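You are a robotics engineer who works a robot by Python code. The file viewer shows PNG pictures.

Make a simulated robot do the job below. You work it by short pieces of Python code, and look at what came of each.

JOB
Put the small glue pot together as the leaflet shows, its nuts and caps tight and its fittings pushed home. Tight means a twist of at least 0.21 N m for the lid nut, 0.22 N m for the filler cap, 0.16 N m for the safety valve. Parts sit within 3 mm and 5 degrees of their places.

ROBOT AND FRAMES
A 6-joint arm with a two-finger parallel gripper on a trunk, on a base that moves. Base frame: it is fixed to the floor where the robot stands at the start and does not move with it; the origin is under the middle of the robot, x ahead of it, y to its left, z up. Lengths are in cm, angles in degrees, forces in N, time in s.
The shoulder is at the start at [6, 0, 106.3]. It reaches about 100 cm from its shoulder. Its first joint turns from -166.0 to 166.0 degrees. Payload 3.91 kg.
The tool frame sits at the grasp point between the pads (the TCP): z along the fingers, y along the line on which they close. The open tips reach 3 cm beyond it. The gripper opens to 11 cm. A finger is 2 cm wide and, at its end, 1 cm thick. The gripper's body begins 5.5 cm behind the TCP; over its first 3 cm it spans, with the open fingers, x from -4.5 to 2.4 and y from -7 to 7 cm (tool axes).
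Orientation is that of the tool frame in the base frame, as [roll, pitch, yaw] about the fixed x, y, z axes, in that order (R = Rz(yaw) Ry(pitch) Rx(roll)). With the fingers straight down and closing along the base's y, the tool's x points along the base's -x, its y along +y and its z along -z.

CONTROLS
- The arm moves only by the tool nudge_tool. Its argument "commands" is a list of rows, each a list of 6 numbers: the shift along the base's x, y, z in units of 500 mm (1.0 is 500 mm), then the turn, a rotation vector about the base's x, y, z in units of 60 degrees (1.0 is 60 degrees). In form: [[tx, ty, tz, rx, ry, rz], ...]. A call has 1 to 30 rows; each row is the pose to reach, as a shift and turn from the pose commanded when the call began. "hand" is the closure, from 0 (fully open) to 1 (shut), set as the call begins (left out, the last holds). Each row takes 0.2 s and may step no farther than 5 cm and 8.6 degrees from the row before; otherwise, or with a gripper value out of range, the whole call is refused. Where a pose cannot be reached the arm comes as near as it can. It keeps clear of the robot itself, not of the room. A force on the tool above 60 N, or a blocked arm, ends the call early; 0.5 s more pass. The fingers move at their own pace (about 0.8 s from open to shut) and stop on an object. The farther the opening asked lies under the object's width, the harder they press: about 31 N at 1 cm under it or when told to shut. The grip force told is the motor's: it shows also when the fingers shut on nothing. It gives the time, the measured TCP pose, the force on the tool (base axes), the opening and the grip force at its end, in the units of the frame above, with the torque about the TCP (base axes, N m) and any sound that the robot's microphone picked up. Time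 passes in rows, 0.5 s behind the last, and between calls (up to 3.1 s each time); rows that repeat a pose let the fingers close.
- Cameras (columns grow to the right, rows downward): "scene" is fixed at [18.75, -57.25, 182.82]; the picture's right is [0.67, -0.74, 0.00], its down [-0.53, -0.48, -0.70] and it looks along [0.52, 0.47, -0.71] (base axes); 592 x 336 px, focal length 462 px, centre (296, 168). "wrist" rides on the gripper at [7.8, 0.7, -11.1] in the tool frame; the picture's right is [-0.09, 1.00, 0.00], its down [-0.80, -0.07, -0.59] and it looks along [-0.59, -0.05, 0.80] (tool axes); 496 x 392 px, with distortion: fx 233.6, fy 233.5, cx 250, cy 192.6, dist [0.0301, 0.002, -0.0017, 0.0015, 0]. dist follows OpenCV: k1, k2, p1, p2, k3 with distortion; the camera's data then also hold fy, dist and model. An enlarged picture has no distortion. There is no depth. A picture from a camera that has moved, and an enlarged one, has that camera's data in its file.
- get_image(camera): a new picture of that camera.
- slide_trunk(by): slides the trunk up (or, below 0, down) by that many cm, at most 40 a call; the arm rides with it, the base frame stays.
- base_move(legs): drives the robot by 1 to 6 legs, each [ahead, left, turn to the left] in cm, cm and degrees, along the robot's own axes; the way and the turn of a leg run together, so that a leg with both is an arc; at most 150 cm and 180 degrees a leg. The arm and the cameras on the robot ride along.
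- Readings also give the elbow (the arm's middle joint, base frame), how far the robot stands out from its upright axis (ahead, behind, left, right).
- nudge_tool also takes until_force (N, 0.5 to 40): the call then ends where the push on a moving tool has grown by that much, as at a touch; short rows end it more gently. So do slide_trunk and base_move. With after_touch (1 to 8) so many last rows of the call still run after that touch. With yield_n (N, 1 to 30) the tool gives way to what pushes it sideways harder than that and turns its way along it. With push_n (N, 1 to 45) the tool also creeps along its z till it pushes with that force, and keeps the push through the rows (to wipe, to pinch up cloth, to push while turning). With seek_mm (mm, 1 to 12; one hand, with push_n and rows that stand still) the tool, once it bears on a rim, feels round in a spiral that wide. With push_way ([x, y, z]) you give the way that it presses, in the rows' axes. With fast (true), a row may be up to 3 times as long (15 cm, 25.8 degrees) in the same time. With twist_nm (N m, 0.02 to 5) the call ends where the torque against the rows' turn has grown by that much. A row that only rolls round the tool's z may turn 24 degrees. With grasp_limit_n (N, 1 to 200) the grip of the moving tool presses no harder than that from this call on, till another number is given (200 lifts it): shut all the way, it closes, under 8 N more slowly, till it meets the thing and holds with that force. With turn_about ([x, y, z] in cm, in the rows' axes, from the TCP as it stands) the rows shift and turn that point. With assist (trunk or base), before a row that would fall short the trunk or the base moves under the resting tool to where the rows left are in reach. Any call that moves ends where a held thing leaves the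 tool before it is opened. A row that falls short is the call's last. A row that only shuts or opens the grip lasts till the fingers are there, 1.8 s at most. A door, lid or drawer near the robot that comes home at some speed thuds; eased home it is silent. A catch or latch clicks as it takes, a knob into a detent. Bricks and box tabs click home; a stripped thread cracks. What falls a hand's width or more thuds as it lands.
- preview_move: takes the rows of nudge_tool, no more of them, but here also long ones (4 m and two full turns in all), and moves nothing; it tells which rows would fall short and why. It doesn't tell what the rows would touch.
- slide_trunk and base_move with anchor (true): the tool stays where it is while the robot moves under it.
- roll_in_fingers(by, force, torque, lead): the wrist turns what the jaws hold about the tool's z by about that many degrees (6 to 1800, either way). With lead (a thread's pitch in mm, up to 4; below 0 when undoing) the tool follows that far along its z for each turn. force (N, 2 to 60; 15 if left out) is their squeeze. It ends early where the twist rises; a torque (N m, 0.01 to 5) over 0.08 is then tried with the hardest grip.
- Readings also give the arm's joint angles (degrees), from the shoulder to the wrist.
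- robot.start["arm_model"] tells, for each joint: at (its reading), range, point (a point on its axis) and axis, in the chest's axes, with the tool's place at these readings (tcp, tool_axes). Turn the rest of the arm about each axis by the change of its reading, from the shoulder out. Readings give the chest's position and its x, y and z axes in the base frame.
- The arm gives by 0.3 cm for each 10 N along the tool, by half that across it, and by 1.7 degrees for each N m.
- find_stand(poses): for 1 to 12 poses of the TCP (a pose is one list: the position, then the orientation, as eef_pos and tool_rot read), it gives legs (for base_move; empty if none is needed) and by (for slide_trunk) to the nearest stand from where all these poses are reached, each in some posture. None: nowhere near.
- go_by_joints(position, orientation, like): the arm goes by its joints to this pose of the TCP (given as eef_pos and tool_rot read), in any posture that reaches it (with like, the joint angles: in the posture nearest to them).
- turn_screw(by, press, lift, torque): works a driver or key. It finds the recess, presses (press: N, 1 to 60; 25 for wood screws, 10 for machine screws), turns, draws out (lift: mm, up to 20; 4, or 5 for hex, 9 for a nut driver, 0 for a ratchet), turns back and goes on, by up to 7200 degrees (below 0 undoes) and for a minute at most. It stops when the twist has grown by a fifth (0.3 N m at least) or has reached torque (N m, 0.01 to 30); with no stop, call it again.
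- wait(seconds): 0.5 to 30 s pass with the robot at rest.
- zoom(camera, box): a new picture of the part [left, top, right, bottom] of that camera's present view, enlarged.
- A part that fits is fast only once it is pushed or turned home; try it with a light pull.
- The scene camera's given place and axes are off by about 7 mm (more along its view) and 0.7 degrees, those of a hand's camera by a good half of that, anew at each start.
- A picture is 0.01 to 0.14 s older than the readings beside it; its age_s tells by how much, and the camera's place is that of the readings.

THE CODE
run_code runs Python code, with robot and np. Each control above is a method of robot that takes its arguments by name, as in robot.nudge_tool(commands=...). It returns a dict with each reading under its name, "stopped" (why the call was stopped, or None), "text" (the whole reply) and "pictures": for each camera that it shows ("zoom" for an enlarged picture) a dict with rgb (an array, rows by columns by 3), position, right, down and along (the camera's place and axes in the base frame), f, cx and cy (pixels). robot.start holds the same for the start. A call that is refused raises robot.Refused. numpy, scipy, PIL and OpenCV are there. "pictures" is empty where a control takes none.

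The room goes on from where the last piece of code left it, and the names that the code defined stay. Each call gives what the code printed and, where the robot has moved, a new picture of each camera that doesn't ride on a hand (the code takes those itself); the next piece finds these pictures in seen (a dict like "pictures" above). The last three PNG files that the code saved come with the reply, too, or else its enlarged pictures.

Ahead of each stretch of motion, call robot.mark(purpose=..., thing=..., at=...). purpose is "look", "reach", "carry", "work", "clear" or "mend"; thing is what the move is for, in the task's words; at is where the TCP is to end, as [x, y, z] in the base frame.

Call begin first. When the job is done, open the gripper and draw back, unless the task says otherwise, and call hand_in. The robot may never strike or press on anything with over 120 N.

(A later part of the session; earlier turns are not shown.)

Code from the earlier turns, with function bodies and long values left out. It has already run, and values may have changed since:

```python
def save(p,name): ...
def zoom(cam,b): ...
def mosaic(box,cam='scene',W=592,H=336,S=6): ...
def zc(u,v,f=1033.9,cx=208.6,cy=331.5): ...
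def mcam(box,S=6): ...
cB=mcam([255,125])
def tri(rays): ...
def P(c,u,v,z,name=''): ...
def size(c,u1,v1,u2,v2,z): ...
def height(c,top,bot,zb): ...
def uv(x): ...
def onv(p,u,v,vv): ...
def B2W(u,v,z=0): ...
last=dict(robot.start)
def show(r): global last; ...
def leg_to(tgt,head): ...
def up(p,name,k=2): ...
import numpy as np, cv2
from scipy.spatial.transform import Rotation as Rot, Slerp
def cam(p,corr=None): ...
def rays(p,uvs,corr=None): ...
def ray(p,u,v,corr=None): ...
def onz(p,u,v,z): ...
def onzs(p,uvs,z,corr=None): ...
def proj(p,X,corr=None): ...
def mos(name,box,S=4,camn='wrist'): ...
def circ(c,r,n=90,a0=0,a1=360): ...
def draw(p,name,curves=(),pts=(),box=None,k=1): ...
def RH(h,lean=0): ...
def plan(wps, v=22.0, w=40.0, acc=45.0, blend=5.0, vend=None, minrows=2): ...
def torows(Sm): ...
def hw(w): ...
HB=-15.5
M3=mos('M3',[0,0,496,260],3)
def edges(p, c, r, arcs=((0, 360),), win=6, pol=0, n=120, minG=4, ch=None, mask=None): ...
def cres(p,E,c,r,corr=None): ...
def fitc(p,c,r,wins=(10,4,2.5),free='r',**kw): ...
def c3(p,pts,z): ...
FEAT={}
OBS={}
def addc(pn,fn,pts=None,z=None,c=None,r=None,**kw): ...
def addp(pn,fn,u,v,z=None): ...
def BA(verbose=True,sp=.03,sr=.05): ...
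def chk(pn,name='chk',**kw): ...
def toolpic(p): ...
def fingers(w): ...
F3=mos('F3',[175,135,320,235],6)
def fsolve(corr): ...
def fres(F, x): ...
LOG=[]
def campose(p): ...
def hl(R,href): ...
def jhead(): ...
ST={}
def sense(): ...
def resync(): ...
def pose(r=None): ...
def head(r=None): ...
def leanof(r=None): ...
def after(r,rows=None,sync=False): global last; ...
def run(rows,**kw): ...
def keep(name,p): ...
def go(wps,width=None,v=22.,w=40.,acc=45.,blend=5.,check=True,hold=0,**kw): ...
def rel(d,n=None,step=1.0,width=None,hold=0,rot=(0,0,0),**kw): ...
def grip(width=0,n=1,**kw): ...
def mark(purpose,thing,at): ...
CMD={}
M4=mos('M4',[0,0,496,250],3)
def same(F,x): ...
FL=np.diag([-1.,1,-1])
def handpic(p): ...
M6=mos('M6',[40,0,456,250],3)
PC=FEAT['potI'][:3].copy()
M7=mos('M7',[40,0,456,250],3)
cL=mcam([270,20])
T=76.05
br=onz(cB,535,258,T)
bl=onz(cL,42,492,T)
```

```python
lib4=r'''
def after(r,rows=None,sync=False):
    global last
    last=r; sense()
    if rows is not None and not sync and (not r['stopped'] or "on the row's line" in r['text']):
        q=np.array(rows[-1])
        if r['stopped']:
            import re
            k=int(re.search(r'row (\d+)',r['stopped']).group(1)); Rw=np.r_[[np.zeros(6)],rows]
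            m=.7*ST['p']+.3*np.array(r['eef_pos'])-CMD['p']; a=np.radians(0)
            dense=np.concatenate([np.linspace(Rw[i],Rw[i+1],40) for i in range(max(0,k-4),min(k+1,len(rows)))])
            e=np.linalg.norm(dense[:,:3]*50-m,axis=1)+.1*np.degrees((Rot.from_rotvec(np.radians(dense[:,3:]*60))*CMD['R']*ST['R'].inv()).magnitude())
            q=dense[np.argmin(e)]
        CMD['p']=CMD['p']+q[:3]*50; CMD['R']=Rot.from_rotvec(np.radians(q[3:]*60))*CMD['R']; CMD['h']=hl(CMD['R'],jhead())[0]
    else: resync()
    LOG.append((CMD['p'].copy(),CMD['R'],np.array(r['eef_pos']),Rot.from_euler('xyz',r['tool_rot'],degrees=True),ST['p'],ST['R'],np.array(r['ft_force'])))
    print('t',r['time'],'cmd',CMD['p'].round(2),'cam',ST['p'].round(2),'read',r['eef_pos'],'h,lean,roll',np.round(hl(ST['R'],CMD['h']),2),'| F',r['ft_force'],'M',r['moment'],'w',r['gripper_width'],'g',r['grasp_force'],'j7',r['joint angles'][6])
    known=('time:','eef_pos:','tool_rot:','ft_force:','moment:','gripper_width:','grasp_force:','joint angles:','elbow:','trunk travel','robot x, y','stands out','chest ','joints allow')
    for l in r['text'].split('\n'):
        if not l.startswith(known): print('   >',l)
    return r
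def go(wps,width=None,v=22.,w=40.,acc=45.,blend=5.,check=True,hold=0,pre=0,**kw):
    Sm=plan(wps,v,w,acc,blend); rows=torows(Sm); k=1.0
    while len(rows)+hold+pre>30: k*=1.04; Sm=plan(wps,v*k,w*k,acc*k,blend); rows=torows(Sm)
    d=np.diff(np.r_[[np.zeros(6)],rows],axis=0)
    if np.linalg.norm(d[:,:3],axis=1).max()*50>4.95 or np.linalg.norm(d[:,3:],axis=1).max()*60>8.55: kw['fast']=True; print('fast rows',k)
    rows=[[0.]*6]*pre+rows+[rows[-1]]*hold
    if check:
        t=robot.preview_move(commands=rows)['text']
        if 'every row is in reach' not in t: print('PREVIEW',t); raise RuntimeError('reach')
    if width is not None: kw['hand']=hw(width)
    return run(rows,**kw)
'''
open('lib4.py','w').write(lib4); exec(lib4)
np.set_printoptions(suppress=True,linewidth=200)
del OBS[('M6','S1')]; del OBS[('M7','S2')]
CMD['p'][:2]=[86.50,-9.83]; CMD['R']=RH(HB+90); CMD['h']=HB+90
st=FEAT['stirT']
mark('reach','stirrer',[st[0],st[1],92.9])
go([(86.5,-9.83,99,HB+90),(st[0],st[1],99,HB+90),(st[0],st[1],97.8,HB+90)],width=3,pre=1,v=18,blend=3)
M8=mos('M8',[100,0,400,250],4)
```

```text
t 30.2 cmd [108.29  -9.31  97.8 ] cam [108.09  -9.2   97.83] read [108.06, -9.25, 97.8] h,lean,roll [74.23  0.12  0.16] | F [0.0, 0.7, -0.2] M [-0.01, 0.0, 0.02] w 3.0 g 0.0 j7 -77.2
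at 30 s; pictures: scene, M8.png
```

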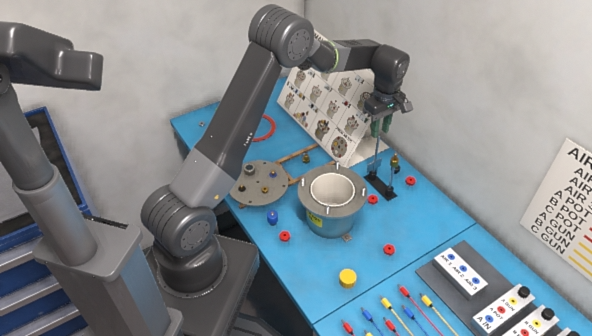

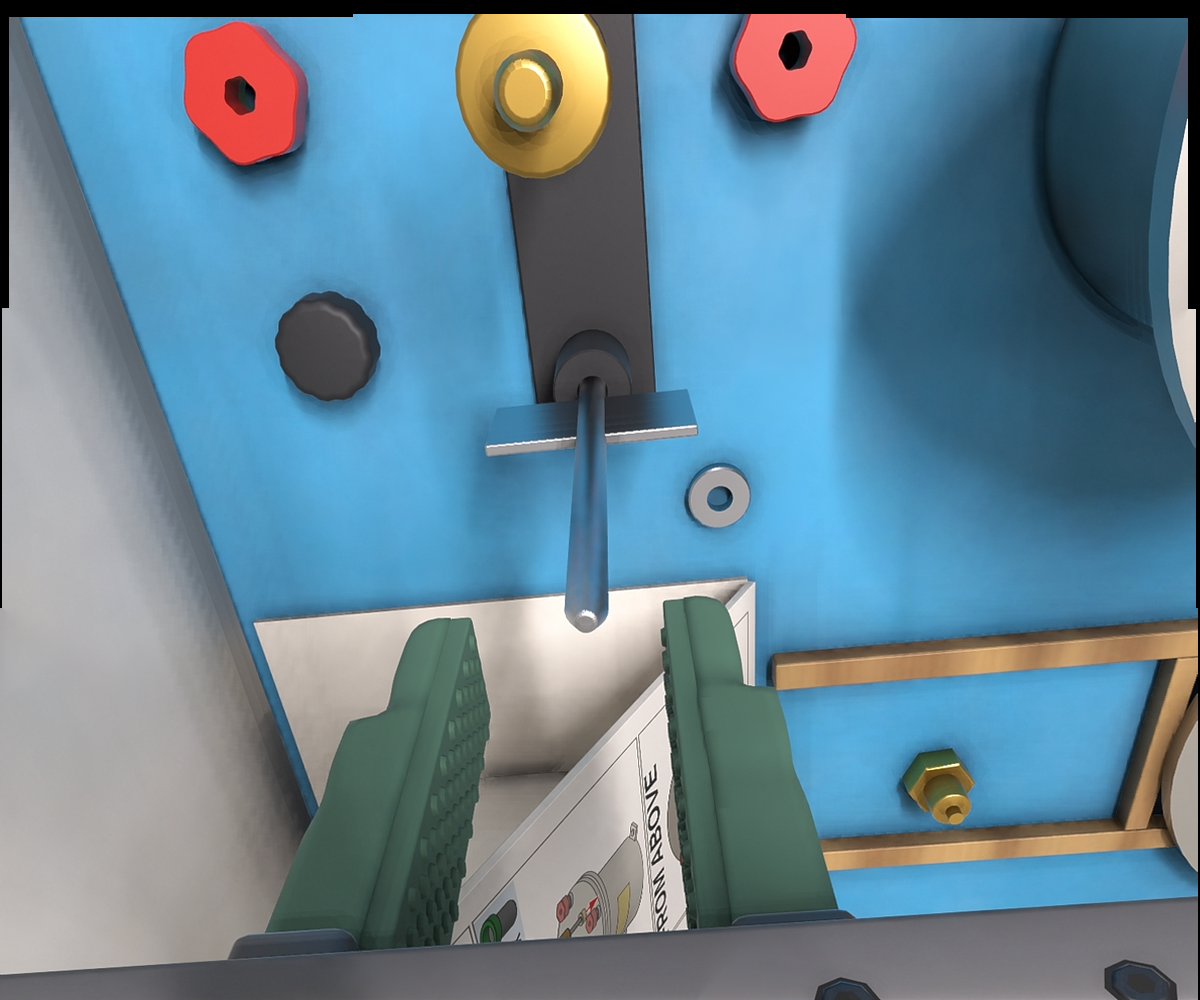

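```python
addp('M8','stirT',586.5,621);addp('M8','nutD',240,95);addp('M8','nutC',794.5,50)
addc('M8','wash4',[(689,497),(720,527),(750,497),(720,468)],76.65,pol=-1,ch=(1,0,0),arcs=((-10,170),),wins=(3,2))
addc('F3','wash4',[(362,488),(394,512),(425,488),(394,465)],76.65,pol=-1,ch=(1,0,0),arcs=((-10,170),),wins=(3,2))
addp('M8','tubeT',525.5,89,93.4);addp('SB','tubeT',845,174)
addp('M8','valveT',954.5,817,79);addp('SB','valveT',308,174);
addp('M8','holdS',592,392,79);addp('M6','holdS',255.5,418.5)
BA(sp=.06,sr=.08)
print(onz(M8,586.5,621,FEAT['stirT'][2]),onz(M8,592,392,FEAT['holdS'][2]),ST['p'])
print('rod dia',size(M8,565,610,609,610,93.2),'paddle',onz(M8,486,451,84),onz(M8,697,430,84))
```

```text
M8 wash4 [105.215  -3.795  76.65 ] 1.064 60 0.17
F3 wash4 [105.218  -3.969  76.65 ] 1.047 60 0.16
wrist [ 0.558 -0.249  0.067 -0.215 -0.503  0.359] sd [0.036 0.048 0.077 0.07  0.072 0.067] 
scene [ 0.256  0.639 -1.267 -0.133  0.003  0.458] cost 28.9
   F3 [-0.047  0.084  0.034 -0.005  0.012 -0.005]
   M2 [-0.018  0.012  0.005 -0.011 -0.008  0.035]
   M3 [-0.047  0.084  0.034 -0.005  0.012 -0.005]
   M4 [-0.02  -0.046 -0.053 -0.037 -0.053 -0.005]
   M5 [ 0.087  0.045  0.045 -0.015  0.016  0.04 ]
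   M6 [ 0.059  0.022 -0.014 -0.027  0.048 -0.057]
   M7 [ 0.006 -0.026  0.014  0.016  0.007  0.001]
   M8 [-0.05  -0.067 -0.016  0.058 -0.045 -0.026]
S1 [ 90.565 -16.959  91.93    0.296] sd [0.042 0.048 0.089 0.002] {'M7': 0.1, 'F3': 0.1}
S2 [ 79.318 -13.808  92.096   0.296] sd [1.631 1.37  9.77  0.127] {'M6': 0.1}
bolt [ 84.284 -17.518  76.768] sd [0.049 0.058 0.111] {'M2': 0.4, 'M3': 0.3, 'SB': 0.4, 'M4': 0.3, 'M5': 0.4}
holdS [107.809  -9.524  79.35 ] sd [0.071 0.074 0.149] {'M8': 0.3, 'M6': 0.5}
lidC [81.872 15.437 77.906] sd [0.094 0.167 0.18 ] {'M2': 0.1, 'SA': 0.1}
lidH1 [74.654 11.355 77.936] sd [0.079 0.14  0.161] {'M2': 0.1, 'SA': 0.1}
lidH2 [77.821 22.637 77.947] sd [0.091 0.179 0.173] {'M2': 0.1, 'SA': 0.1}
lidH3 [89.078 19.467 77.931] sd [0.119 0.199 0.202] {'M2': 0.3, 'SA': 0.2}
linerB [100.378 -27.972  76.661   5.997] sd [0.055 0.054 0.254 0.021] {'M4': 0.2}
linerI [100.381 -27.97   88.779   5.685] sd [0.052 0.051 0.095 0.014] {'M4': 0.2, 'M3': 0.1}
linerO [100.378 -27.969  88.779   5.993] sd [0.053 0.051 0.095 0.013] {'M3': 0.1, 'M2': 0.2, 'SB': 0.1, 'M4': 0.3}
nutA [ 88.12  -28.944  77.995] sd [0.05  0.052 0.11 ] {'M2': 0.6, 'M3': 0.1, 'SB': 0.4, 'M4': 0.3, 'M5': 0.6}
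nutB [72.528 -4.571 78.007] sd [0.059 0.077 0.125] {'M2': 0.4, 'SB': 0.4, 'M6': 0.6}
nutC [ 99.905 -15.203  78.008] sd [0.057 0.06  0.113] {'M2': 0.6, 'M3': 0.6, 'SB': 0.3, 'M6': 0.3, 'M8': 0.2}
nutD [113.87  -19.646  78.074] sd [0.085 0.066 0.137] {'M6': 0.1, 'M3': 0.2, 'M8': 0.1}
potI [86.516 -9.736 89.104  6.373] sd [0.043 0.054 0.091 0.014] {'M3': 0.1, 'M2': 0.1, 'SB': 0.2, 'M5': 0.1, 'M6': 0.1, 'M7': 0.1}
potO [86.521 -9.724 89.088  9.485] sd [0.045 0.054 0.091 0.018] {'M2': 0.1, 'SB': 0.1, 'M5': 0.2, 'M6': 0.1, 'M7': 0.2}
sockI [100.383 -27.969  79.055   0.43 ] sd [0.054 0.053 0.121 0.006] {'M4': 0.2, 'M3': 0.1}
sockO [100.375 -27.983  79.049   0.882] sd [0.054 0.054 0.121 0.006] {'M4': 0.2, 'M3': 0.2}
stirT [107.786  -9.531  94.058] sd [0.065 0.068 0.102] {'M6': 0.3, 'SB': 0.5, 'M8': 0.1}
tubeT [105.77  -16.791  93.156] sd [0.059 0.057 0.109] {'M8': 0.1, 'SB': 0.4}
valveT [100.167  11.353  79.239] sd [0.075 0.118 0.132] {'M8': 0.0, 'SB': 0.0}
wash3 [105.41   47.717  76.673] sd [0.202 0.356 0.257] {'M2': 0.3, 'SA': 0.2}
wash4 [105.255  -3.963  76.758   1.052] sd [0.065 0.089 0.136 0.012] {'M8': 0.2, 'F3': 0.2}
[107.76070847  -9.41687115  94.05819532] [107.77428231  -9.39314925  79.35002066] [108.0905754   -9.20348686  97.83430396]
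rod dia 0.81 paddle [110.44037947 -10.15053684  84.        ] [105.10337819  -8.6470744   84.        ]
at 30 s; pictures: none, as the robot has not moved
```

```python
def relto(pic,X):
    # offset of a world point (measured in this picture) from the tool, added to the commanded place
    return pic['cmd']+(np.array(X)-pic['tcp'])
tg=relto(M8,[107.77,-9.41,93.2]); print(tg)
mark('reach','stirrer',tg)
go([(tg[0],tg[1],96.5,HB+90),(*tg,HB+90)],v=10,blend=1)
grip(0)
M9=mos('M9',[180,60,330,235],6)
```

```text
[107.97348061  -9.51817561  93.16569604]
t 31.6 cmd [107.97  -9.52  93.17] cam [107.93  -9.41  93.06] read [107.85, -9.38, 93.08] h,lean,roll [74.27  0.18  0.09] | F [-0.3, -0.1, 0.0] M [0.0, 0.01, 0.01] w 3.0 g 0.0 j7 -77.4
t 32.4 cmd [107.97  -9.52  93.17] cam [107.91  -9.45  93.04] read [107.84, -9.42, 93.06] h,lean,roll [74.27  0.2   0.16] | F [0.0, 0.1, -1.0] M [0.04, -0.01, 0.01] w 0.72 g 30.8 j7 -77.5
   > mean force: [0.09, 0.12, 0.07]
at 32 s; pictures: scene, M9.png
```

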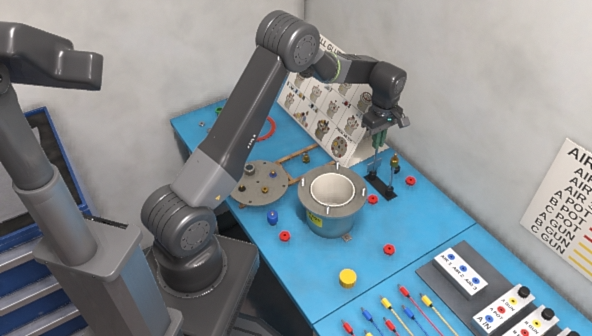

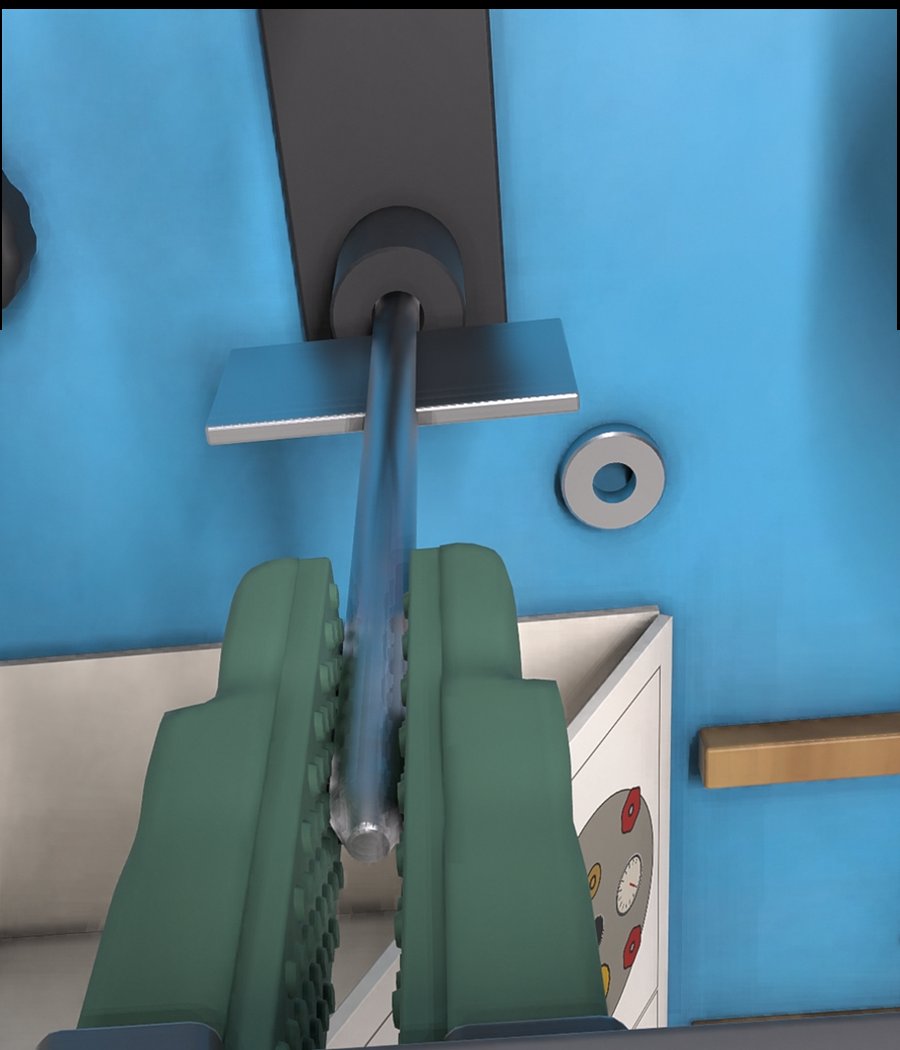

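```python
SK=np.array([86.47,-9.80,79.7])
p=CMD['p'].copy()
mark('carry','stirrer',[SK[0],SK[1],94])
go([(p[0],p[1],100,HB+90),(p[0],p[1],110,HB+80),(SK[0]+.08,SK[1]-.05,110,HB+8),(SK[0]+.08,SK[1]-.05,98.2,HB)],v=16,w=40,blend=4)
M10=mos('M10',[180,60,330,235],6)
```

```text
t 36.5 cmd [86.55 -9.85 98.2 ] cam [86.39 -9.84 98.07] read [86.39, -9.89, 97.97] h,lean,roll [-15.84  -0.19   0.05] | F [0.6, 0.6, -0.7] M [0.0, -0.01, 0.01] w 0.72 g 31.2 j7 10.7
at 37 s; pictures: scene, M10.png
```

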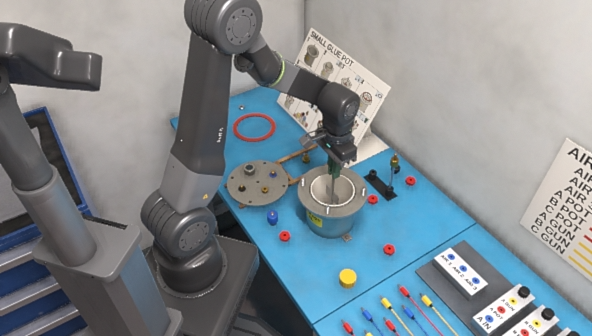

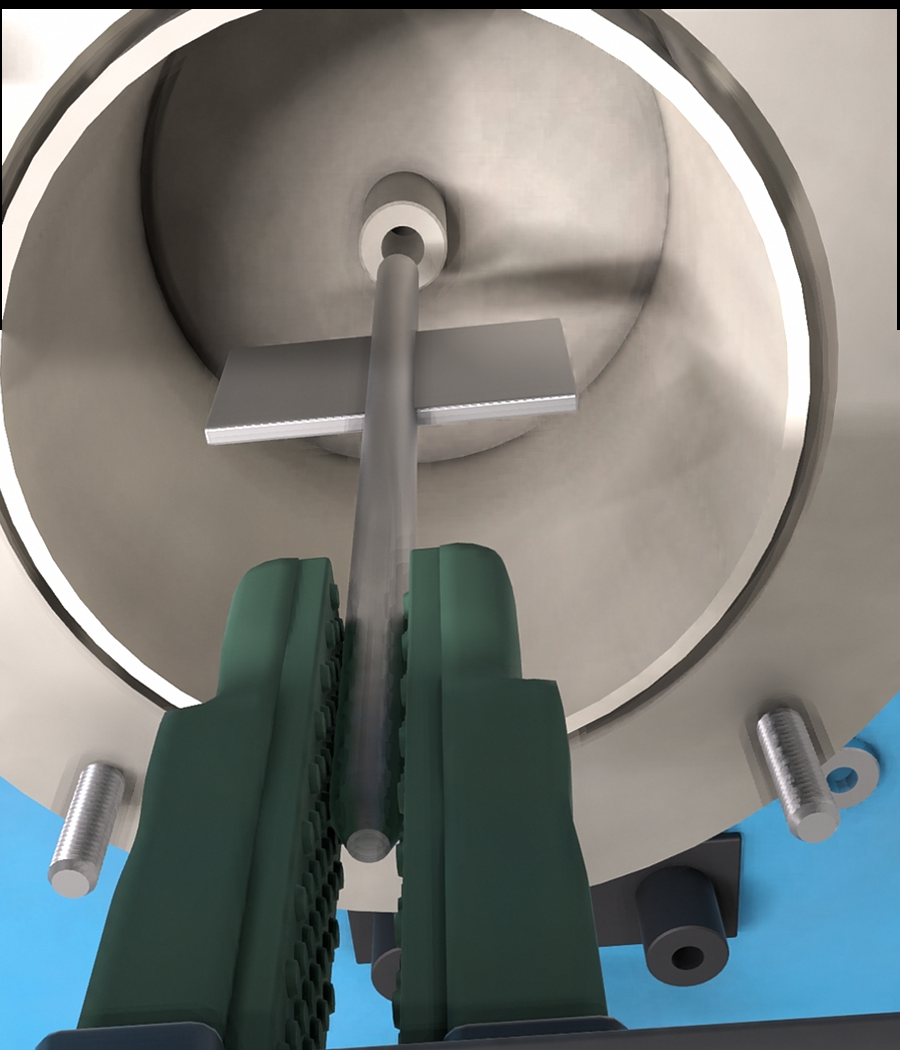

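```python
addc('M10','S1',[(52,881),(70,868),(89,882),(70,895)],91.93,wins=(2,1.5),pol=-1)
addc('M10','S4',[(797,826),(815,812),(835,826),(817,840)],91.93,wins=(2,1.5),pol=-1)
addc('M10','potI',pol=1,arcs=((20,130),(235,260)),wins=(5,3))
addc('M10','sock2',[(359,245),(403,201),(447,245),(428,281)],79.7,pol=-1,arcs=((40,130),(230,320)),wins=(3,2))
addc('M7','sock2',[(587,368),(615,394),(642,368),(615,341)],79.7,pol=-1,wins=(3,2))
addc('M10','lin2',c=[86.47,-9.8,89.44],r=5.685,pol=1,arcs=((30,140),(225,320)),wins=(8,4,3))
addc('M7','lin2',c=[86.47,-9.8,89.44],r=5.685,pol=1,arcs=((175,335),),wins=(8,4,3))
addp('M10','holdS',686.5,957.5)
BA(sp=.06,sr=.08,verbose=False); print({k:FEAT[k].round(3) for k in('S1','S4','potI','sock2','lin2','holdS')})
zs=FEAT['sock2'][2]
c,r_,E,e=fitc(M10,FEAT['sock2'][:3],.43,pol=1,arcs=((60,300),),wins=(5,3,2)); print('socket hole',c,r_,e)
def w2h(p,X):
    return FL@p['R'].inv().apply(np.array(X)-p['tcp'])
def h2w(p,x): return p['tcp']+p['R'].apply(FL@np.array(x))
h9=handpic(M9); zh=FEAT['holdS'][2]-M9['tcp'][2]
a=onz(h9,367,845,FEAT['stirT'][2]-M9['tcp'][2]); b=onz(h9,396,316,zh); print('rod in hand',a,b,'hole',onz(h9,398.5,316,zh))
ft=b+(b-a)*(2.7/(a[2]-b[2])); print('foot',ft,proj(handpic(M10),ft),'world',h2w(M10,ft))
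draw(handpic(M10),'c1',curves=[circ(ft,.25,20),circ(ft+[0,0,.5],.4,20)],box=[330,160,480,340],k=5)
```

```text
M10 S1 [ 90.498 -16.954  91.93 ] 0.299 112 0.26
M10 S4 [93.681 -5.67  91.93 ] 0.3 93 0.31
M10 potI [86.439 -9.715 89.104] 6.377 23 0.18
M10 sock2 [86.373 -9.741 79.7  ] 0.871 44 0.23
M7 sock2 [86.491 -9.827 79.7  ] 0.877 118 0.28
M10 lin2 [86.365 -9.765 89.44 ] 5.665 51 0.31
M7 lin2 [86.466 -9.802 89.44 ] 5.683 51 0.25
wrist [ 0.557 -0.239  0.086 -0.192 -0.474  0.356] sd [0.032 0.047 0.072 0.065 0.064 0.065] 
scene [ 0.254  0.624 -1.31  -0.146 -0.011  0.447] cost 38.4
{'S1': array([ 90.553, -16.943,  91.921,   0.297]), 'S4': array([93.708, -5.663, 91.951,  0.299]), 'potI': array([86.505, -9.709, 89.08 ,  6.38 ]), 'sock2': array([86.49 , -9.757, 79.443,  0.88 ]), 'lin2': array([86.455, -9.778, 89.331,  5.696]), 'holdS': array([107.796,  -9.503,  79.313])}
socket hole [86.45567847 -9.79463276 79.44256373] 0.4383715915321498 0.05595453407993531
rod in hand [-0.06006126 -0.00085854  0.99691007] [ -0.09295842   0.02337993 -13.72185346] hole [ -0.08877325   0.06680032 -13.72185346]
foot [ -0.09899305   0.02782621 -16.42185346] [398.53101027 269.83088161] world [86.25396483 -9.76317095 81.65247058]
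at 37 s; pictures: c1.png
```

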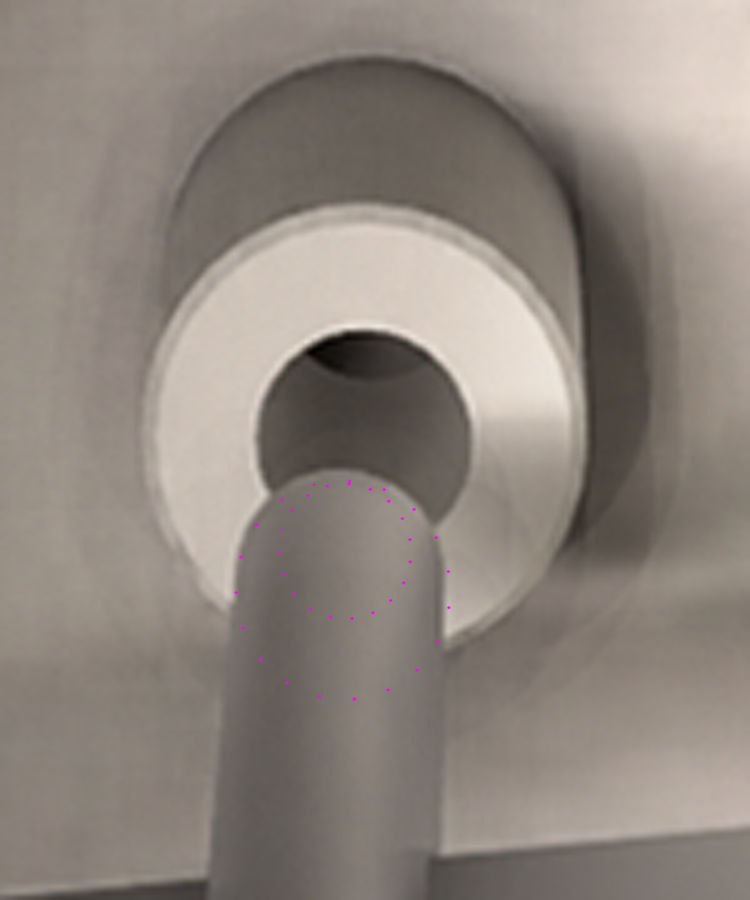

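```python
def down(d,dz,lead=1.0,step=.3,until=3,**kw):
    # sideways correction d over the first `lead` cm, then straight down, to dz in all
    n1=max(2,int(np.ceil(lead/.45))); n2=int(np.ceil((dz-lead)/step)); rows=[]
    for i in range(n1): t=(i+1)/n1; s=1-(1-t)**2; rows.append([d[0]*s/50,d[1]*s/50,-lead*t/50,0,0,0])
    for i in range(n2): rows.append([d[0]/50,d[1]/50,-(lead+(dz-lead)*(i+1)/n2)/50,0,0,0])
    return run([[float(a) for a in r] for r in rows],until_force=until,**kw)
down([0.2,-0.01],5.4,lead=1.3,step=.3,until=4)
M11=mos('M11',[180,60,330,235],6)
```

```text
t 38.4 cmd [86.75 -9.86 96.27] cam [86.61 -9.81 96.27] read [86.65, -9.92, 96.27] h,lean,roll [-15.76  -0.13   0.05] | F [0.0, -0.4, -1.1] M [0.05, -0.01, 0.01] w 0.72 g 31.2 j7 10.5
   > stopped in row 7: the force on the tool changed by as much as was asked; the commanded pose now lies on the row's line, as far along as the tool got
at 38 s; pictures: scene, M11.png
```

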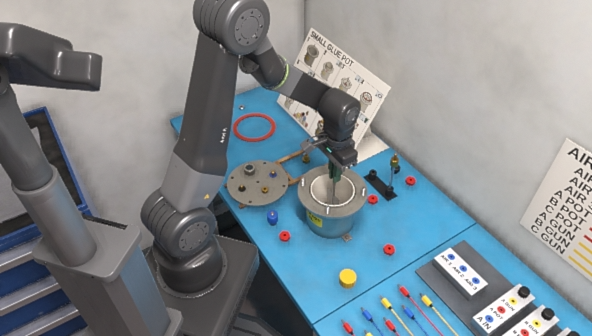

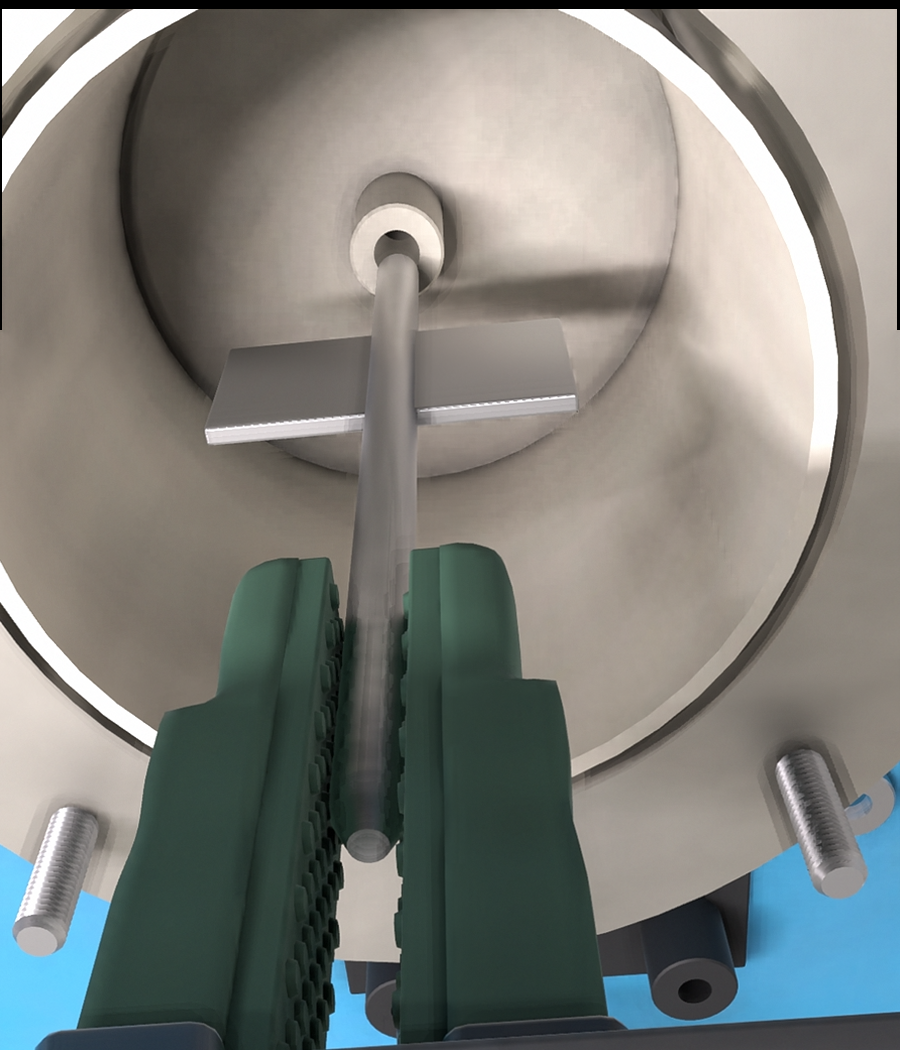

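```python
for p in (M10,M11):
    print('tcp',p['tcp'].round(3),'cmd',p['cmd'].round(3))
    for n,kw in (('S1',dict(wins=(8,3,2),pol=-1)),('S4',dict(wins=(8,3,2),pol=-1)),('potI',dict(pol=1,arcs=((20,130),),wins=(8,4,3))),('lin2',dict(pol=1,arcs=((30,140),(225,320)),wins=(10,4,3))),('sock2',dict(pol=-1,arcs=((40,130),(230,320)),wins=(10,3,2)))):
        c,r_,E,e=fitc(p,FEAT[n][:3],FEAT[n][3],**kw); print('  ',n,c.round(3),round(r_,3),round(e,2),len(E),'hand',w2h(p,c).round(3))
    c,r_,E,e=fitc(p,c,.43,pol=1,arcs=((70,290),),wins=(5,3,2)); print('   hole',c.round(3),r_,w2h(p,c).round(3))
draw(M11,'c1',box=[330,160,480,340],k=5)
```

```text
tcp [86.39  -9.844 98.074] cmd [86.55 -9.85 98.2 ]
   S1 [ 90.511 -16.945  91.921] 0.299 0.27 113 hand [ 5.923 -5.711 -6.129]
   S4 [93.667 -5.665 91.951] 0.3 0.32 94 hand [ 5.88   6.002 -6.108]
   potI [86.428 -9.619 89.08 ] 6.286 0.41 26 hand [ 0.005  0.22  -8.994]
   lin2 [86.416 -9.775 89.331] 5.692 0.29 50 hand [ 0.035  0.066 -8.743]
   sock2 [86.445 -9.759 79.443] 0.878 0.23 44 hand [  0.091   0.082 -18.631]
   hole [86.456 -9.794 79.443] 0.4385310510557753 [  0.111   0.051 -18.631]
tcp [86.615 -9.806 96.272] cmd [86.75  -9.86  96.269]
   S1 [ 90.346 -16.818  91.921] 0.299 0.28 116 hand [ 5.506 -5.738 -4.334]
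   S4 [93.468 -5.572 91.951] 0.294 0.19 58 hand [ 5.455  5.933 -4.313]
   potI [86.436 -9.254 89.08 ] 5.986 0.68 19 hand [-0.305  0.478 -7.193]
   lin2 [86.259 -9.676 89.331] 5.678 0.29 39 hand [-0.362  0.023 -6.941]
   sock2 [86.29  -9.695 79.443] 0.901 0.17 53 hand [ -0.304   0.006 -16.83 ]
   hole [86.305 -9.703 79.443] 0.43890504956485266 [ -0.287   0.001 -16.83 ]
at 38 s; pictures: c1.png
```

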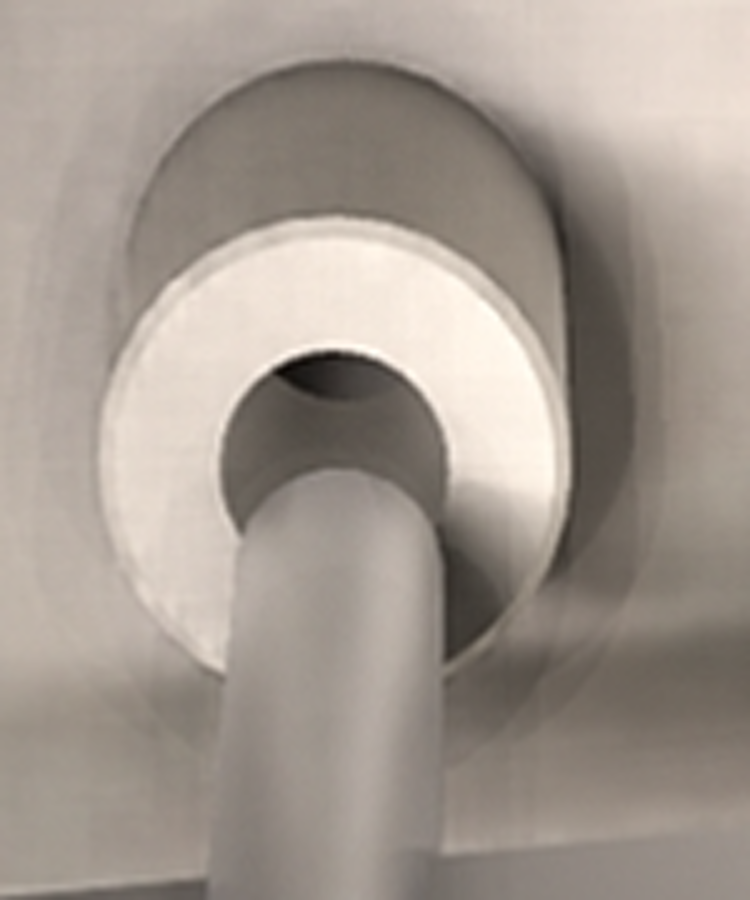

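```python
def hv(x,y=0,z=0):
    a=np.radians(CMD['h']); return np.array([x*np.cos(a)-y*np.sin(a),x*np.sin(a)+y*np.cos(a),z])
rel(hv(-0.2,-0.02,0),n=1)
M12=mos('M12',[205,70,288,135],6)
for p in (M12,):
    c,r_,E,e=fitc(p,FEAT['sock2'][:3],.88,pol=-1,arcs=((40,130),(230,320)),wins=(10,3,2)); print(c.round(3),r_,w2h(p,c).round(3))
    c,r_,E,e=fitc(p,c,.43,pol=1,arcs=((70,290),),wins=(5,3,2)); print('   hole',c.round(3),r_,w2h(p,c).round(3))
draw(M12,'c1',box=[180,100,330,280],k=5)
```

```text
t 38.8 cmd [86.55 -9.83 96.27] cam [86.55 -9.83 96.23] read [86.39, -9.8, 96.24] h,lean,roll [-15.86  -0.16   0.07] | F [0.6, -0.1, -0.9] M [-0.01, 0.01, 0.0] w 0.72 g 30.5 j7 10.6
[86.464 -9.737 79.443] 0.8988612139145145 [ -0.06    0.052 -16.786]
   hole [86.483 -9.75  79.443] 0.4421349532504298 [ -0.038   0.045 -16.786]
at 39 s; pictures: scene, M12.png, c1.png
```

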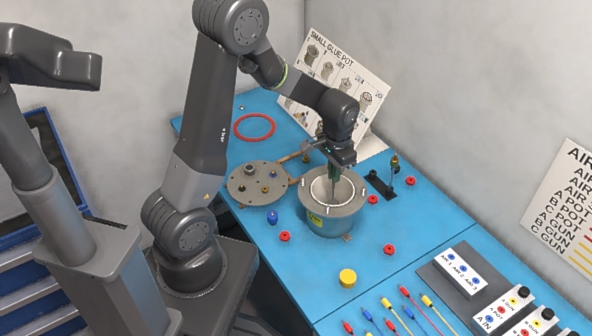

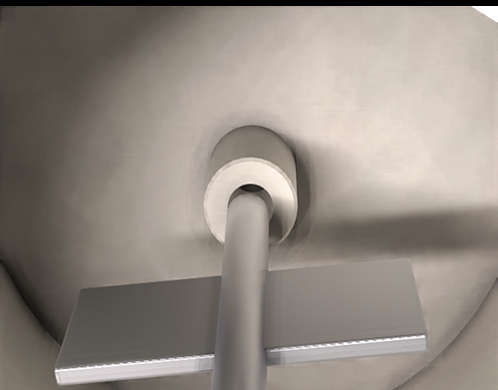

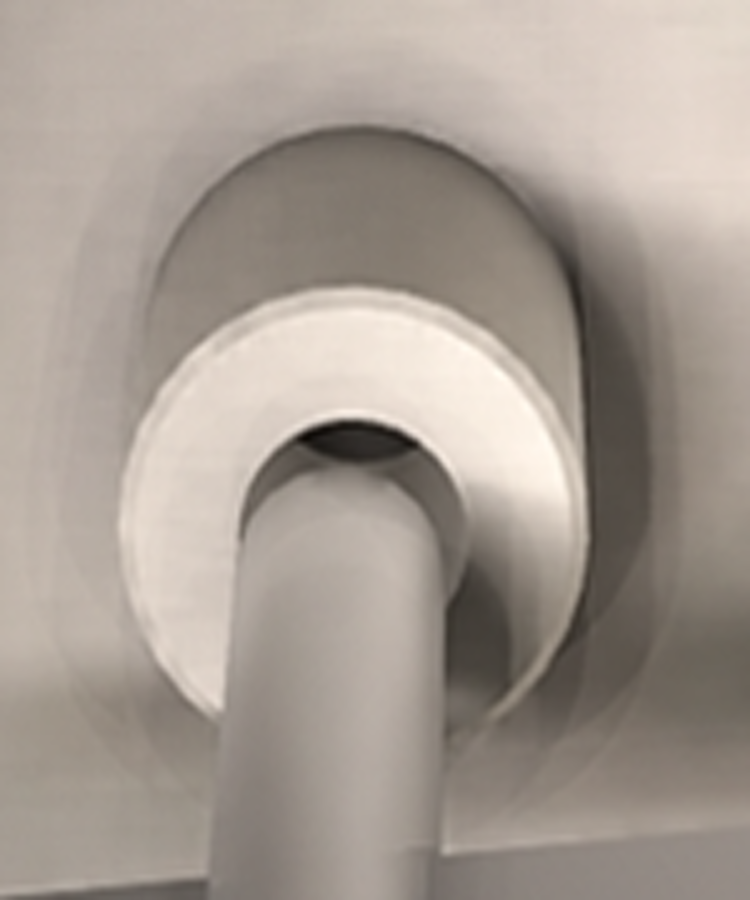

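```python
down(hv(0.04,0.03),3.2,lead=.4,step=.25,until=4)
M13=mos('M13',[180,60,330,235],6)
```

```text
t 42.0 cmd [86.6  -9.81 93.71] cam [86.44 -9.84 93.75] read [86.35, -9.84, 93.62] h,lean,roll [-15.78  -0.08  -0.06] | F [0.1, -0.2, -0.8] M [0.01, -0.02, -0.01] w 0.72 g 31.1 j7 10.6
   > stopped in row 13: the force on the tool changed by as much as was asked; the commanded pose now lies on the row's line, as far along as the tool got
at 42 s; pictures: scene, M13.png
```

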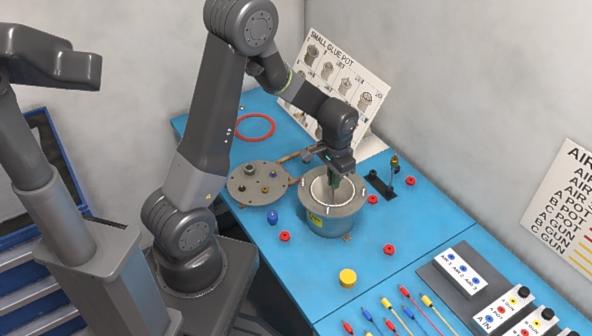

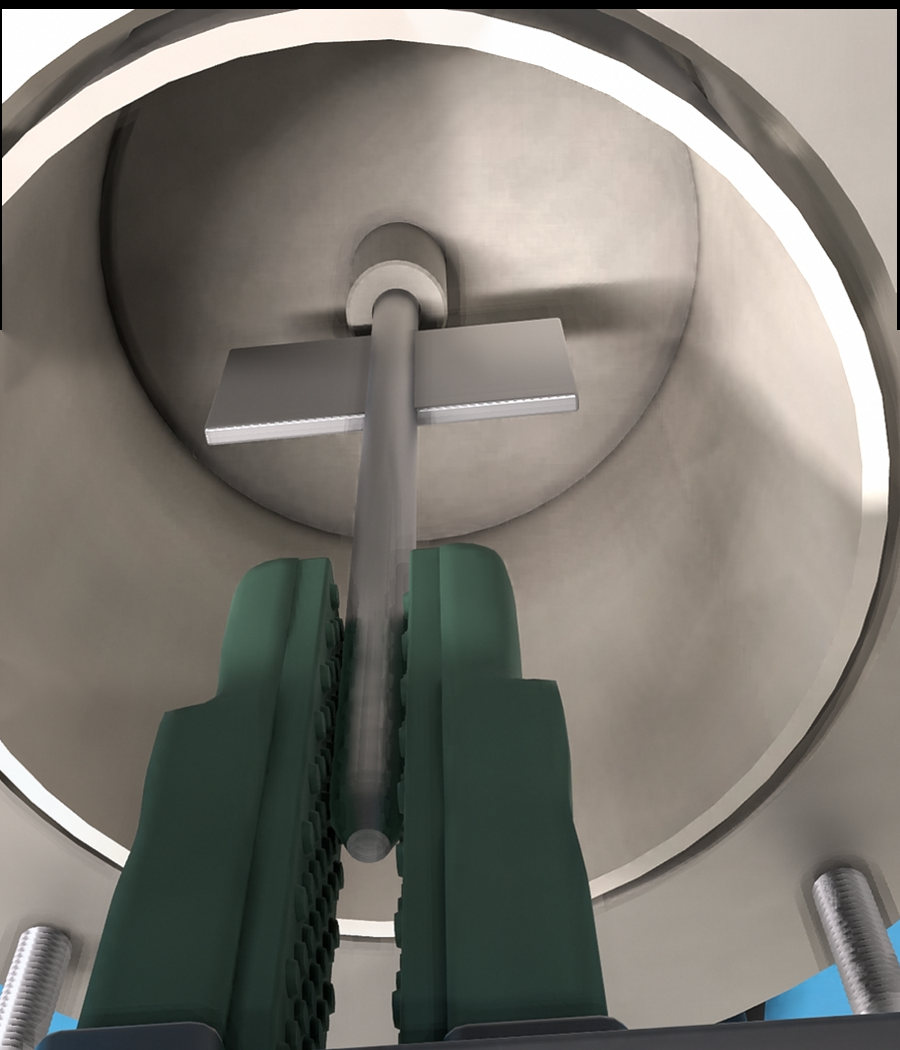

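```python
gc,gr=addc('SA','gaskO',[(406,226),(535,138),(664,218),(535,306)],76.5,ch=(1,0,-1),pol=-1,arcs=((-40,120),),wins=(4,3))
gc,gi=addc('SA','gaskI',[(431,224),(535,154),(640,220),(535,291)],76.5,ch=(1,0,-1),pol=1,arcs=((140,300),),wins=(4,3))
del OBS[('SA','gaskO')],OBS[('SA','gaskI')]
print(uv(gc))
hg=HB+20; a=np.radians(hg); rm=(gr+gi)/2
tg=gc+rm*np.array([np.sin(a),-np.cos(a),0]); tg[2]=83.5; print(tg)
p=CMD['p'].copy()
mark('reach','gasket',[tg[0],tg[1],79.1])
go([(p[0],p[1],101,HB),(tg[0]-2,tg[1]-12,99,None),(tg[0],tg[1],88,hg),(*tg,hg)],width=3.6,pre=1,v=22,blend=4)
M14=mos('M14',[150,0,496,250],3)
```

```text
SA gaskO [100.61   36.215  76.5  ] 7.572 53 0.12
SA gaskI [100.649  36.247  76.5  ] 6.161 53 0.13
[87.3 61.8]
[101.1880866   29.40200222  83.5       ]
t 46.8 cmd [101.19  29.4   83.5 ] cam [101.24  29.66  83.46] read [101.1, 29.6, 83.38] h,lean,roll [ 4.06  0.06 -0.27] | F [0.7, 0.2, 0.7] M [0.0, 0.01, 0.0] w 3.63 g 0.1 j7 29.9
at 47 s; pictures: scene, M14.png
```

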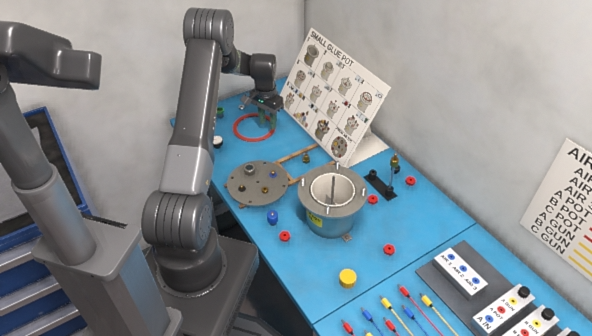

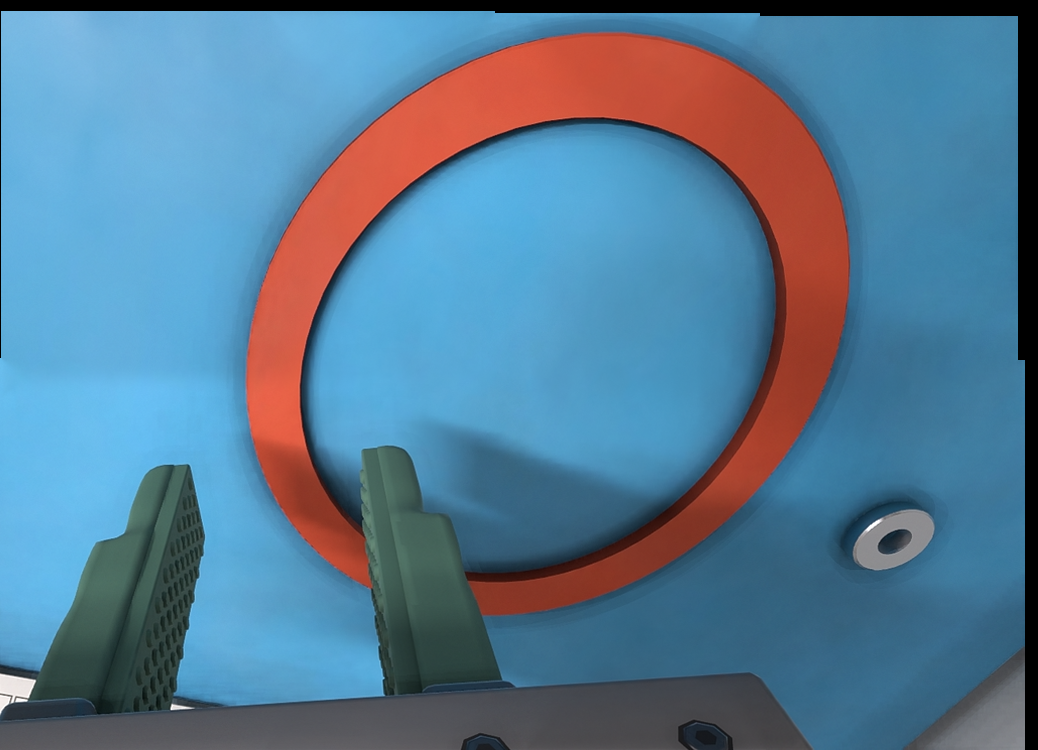

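```python
addc('SA','gaskO',ch=(1,0,-1),pol=-1,arcs=((-40,120),),wins=(4,3))
addc('M14','gaskO',[(247,380),(600,33),(850,260),(700,553)],76.5,ch=(1,0,-1),pol=-1,arcs=((-20,200),(260,320)),wins=(4,3))
addc('M2','gaskO',ch=(1,0,-1),pol=-1,arcs=((0,130),),wins=(6,4,3))
addp('M14','wash3',895.5,542.5)
BA(sp=.07,sr=.08,verbose=False); print({k:FEAT[k].round(3) for k in('gaskO','wash3','wash4')})
g=FEAT['gaskO']
co,ro,_,e=fitc(M14,g[:3],g[3],ch=(1,0,-1),pol=-1,arcs=((-20,200),(260,320)),wins=(4,3)); print(co,ro,e)
ci,ri,_,e=fitc(M14,co,6.16,ch=(1,0,0),pol=1,arcs=((-10,100),(160,290)),wins=(4,2)); print(ci,ri,e)
print('bottom inner',fitc(M14,ci-[0,0,.4],ri,ch=(0,0,1),pol=-1,arcs=((-10,110),),wins=(5,3),free='z')[::3])
print(w2h(M14,co))
```

```text
SA gaskO [100.61   36.215  76.5  ] 7.573 53 0.12
M14 gaskO [100.64   36.256  76.5  ] 7.59 85 0.23
M2 gaskO [100.587  36.299  76.5  ] 7.525 34 0.1
wrist [ 0.555 -0.237  0.084 -0.181 -0.476  0.354] sd [0.032 0.047 0.072 0.06  0.06  0.061] 
scene [ 0.269  0.653 -1.34  -0.131 -0.019  0.451] cost 39.4
{'gaskO': array([100.598,  36.209,  76.543,   7.562]), 'wash3': array([105.494,  47.929,  76.579]), 'wash4': array([105.245,  -3.933,  76.715,   1.053])}
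[100.619477    36.239516    76.54300987] 7.572177997454862 0.23016132980843676
[100.64404849  36.26264463  76.54300987] 6.173227853810723 0.10159640576035217
bottom inner (array([100.64393659,  36.26159809,  76.05521028]), 0.0964719014342821)
[-0.15529123  6.63653962 -6.88697253]
at 47 s; pictures: none, as the robot has not moved
```

```python
d=hv(-0.155,-0.23)
mark('reach','gasket',CMD['p']+d+[0,0,-4.4])
rows=[[d[0]*s/50,d[1]*s/50,-z/50,0,0,0] for s,z in [(.3,.45),(.6,.9),(.8,1.35),(1,1.8),(1,2.3),(1,2.8),(1,3.25),(1,3.6),(1,3.85),(1,4.05),(1,4.2),(1,4.35),(1,4.5),(1,4.65),(1,4.8),(1,4.95)]]
run([[float(a) for a in r] for r in rows],until_force=2.5,hand=hw(2.6))
M15=mos('M15',[180,100,330,235],6)
```

```text
t 50.4 cmd [101.05  29.16  79.02] cam [101.06  29.22  79.01] read [100.92, 29.16, 79.02] h,lean,roll [ 4.5  -0.02 -0.3 ] | F [-0.5, 0.8, 0.1] M [-0.02, 0.03, -0.01] w 2.64 g 0.0 j7 29.2
   > stopped in row 15: the force on the tool changed by as much as was asked; the commanded pose now lies on the row's line, as far along as the tool got
at 50 s; pictures: scene, M15.png
```

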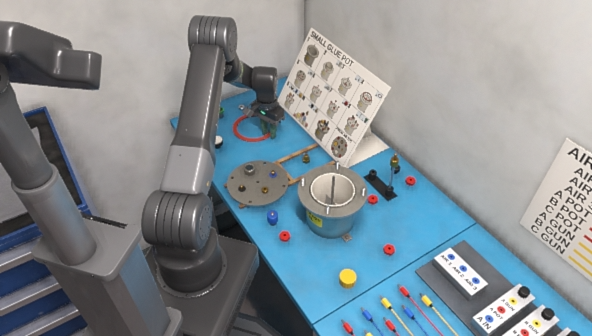

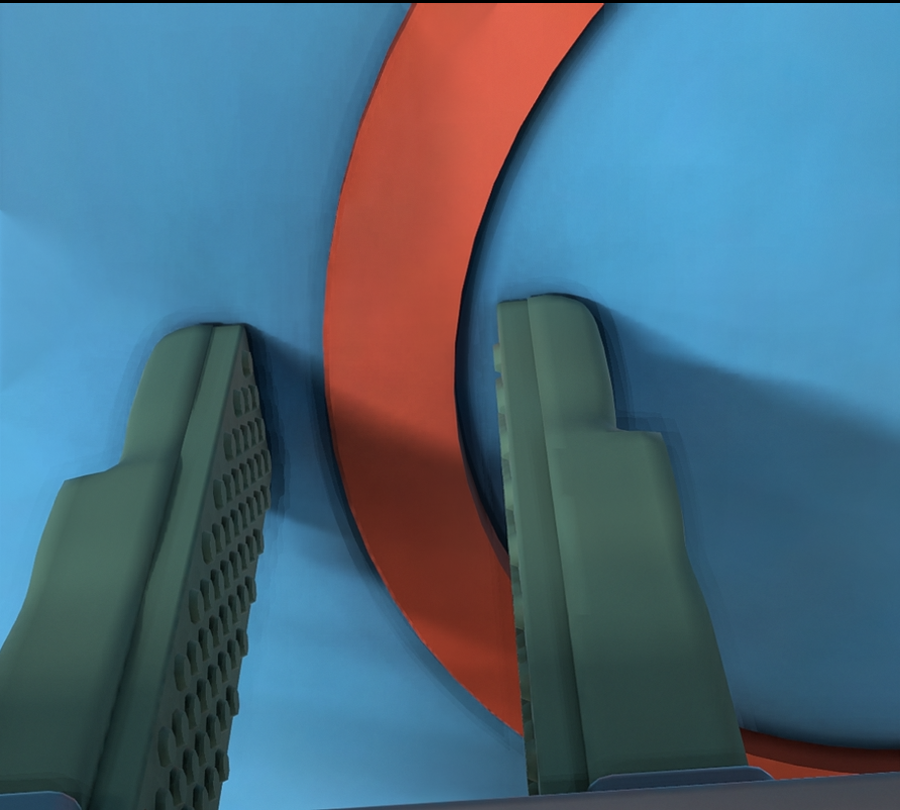

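```python
grip(0)
PC=FEAT['potI'][:3].copy(); LC=FEAT['lin2'][:3].copy()
a=np.radians(HB); tg=LC+6.85*np.array([np.sin(a),-np.cos(a),0])+[.08,-.02,0]; p=CMD['p'].copy()
if 1.0<last['gripper_width']<1.8:
    mark('carry','gasket',[tg[0],tg[1],92.4])
    go([(p[0],p[1],86,None),(p[0]-3,p[1]-8,100.5,None),(tg[0],tg[1],100.5,HB),(tg[0],tg[1],96,HB)],v=18,blend=4)
M16=mos('M16',[170,0,496,250],3)
```

```text
t 51.1 cmd [101.05  29.16  79.02] cam [101.06  29.22  79.05] read [100.91, 29.16, 79.06] h,lean,roll [ 4.45 -0.09 -0.29] | F [0.6, 0.2, 0.5] M [0.03, 0.03, -0.04] w 1.35 g 31.1 j7 29.2
   > mean force: [0.07, -0.01, 0.39]
t 56.5 cmd [ 84.71 -16.4   96.  ] cam [ 84.78 -16.19  95.9 ] read [84.7, -16.24, 95.87] h,lean,roll [-15.73  -0.11  -0.06] | F [-0.9, 0.1, -0.1] M [-0.04, 0.01, -0.01] w 1.35 g 31.6 j7 1.6
at 56 s; pictures: scene, M16.png
```

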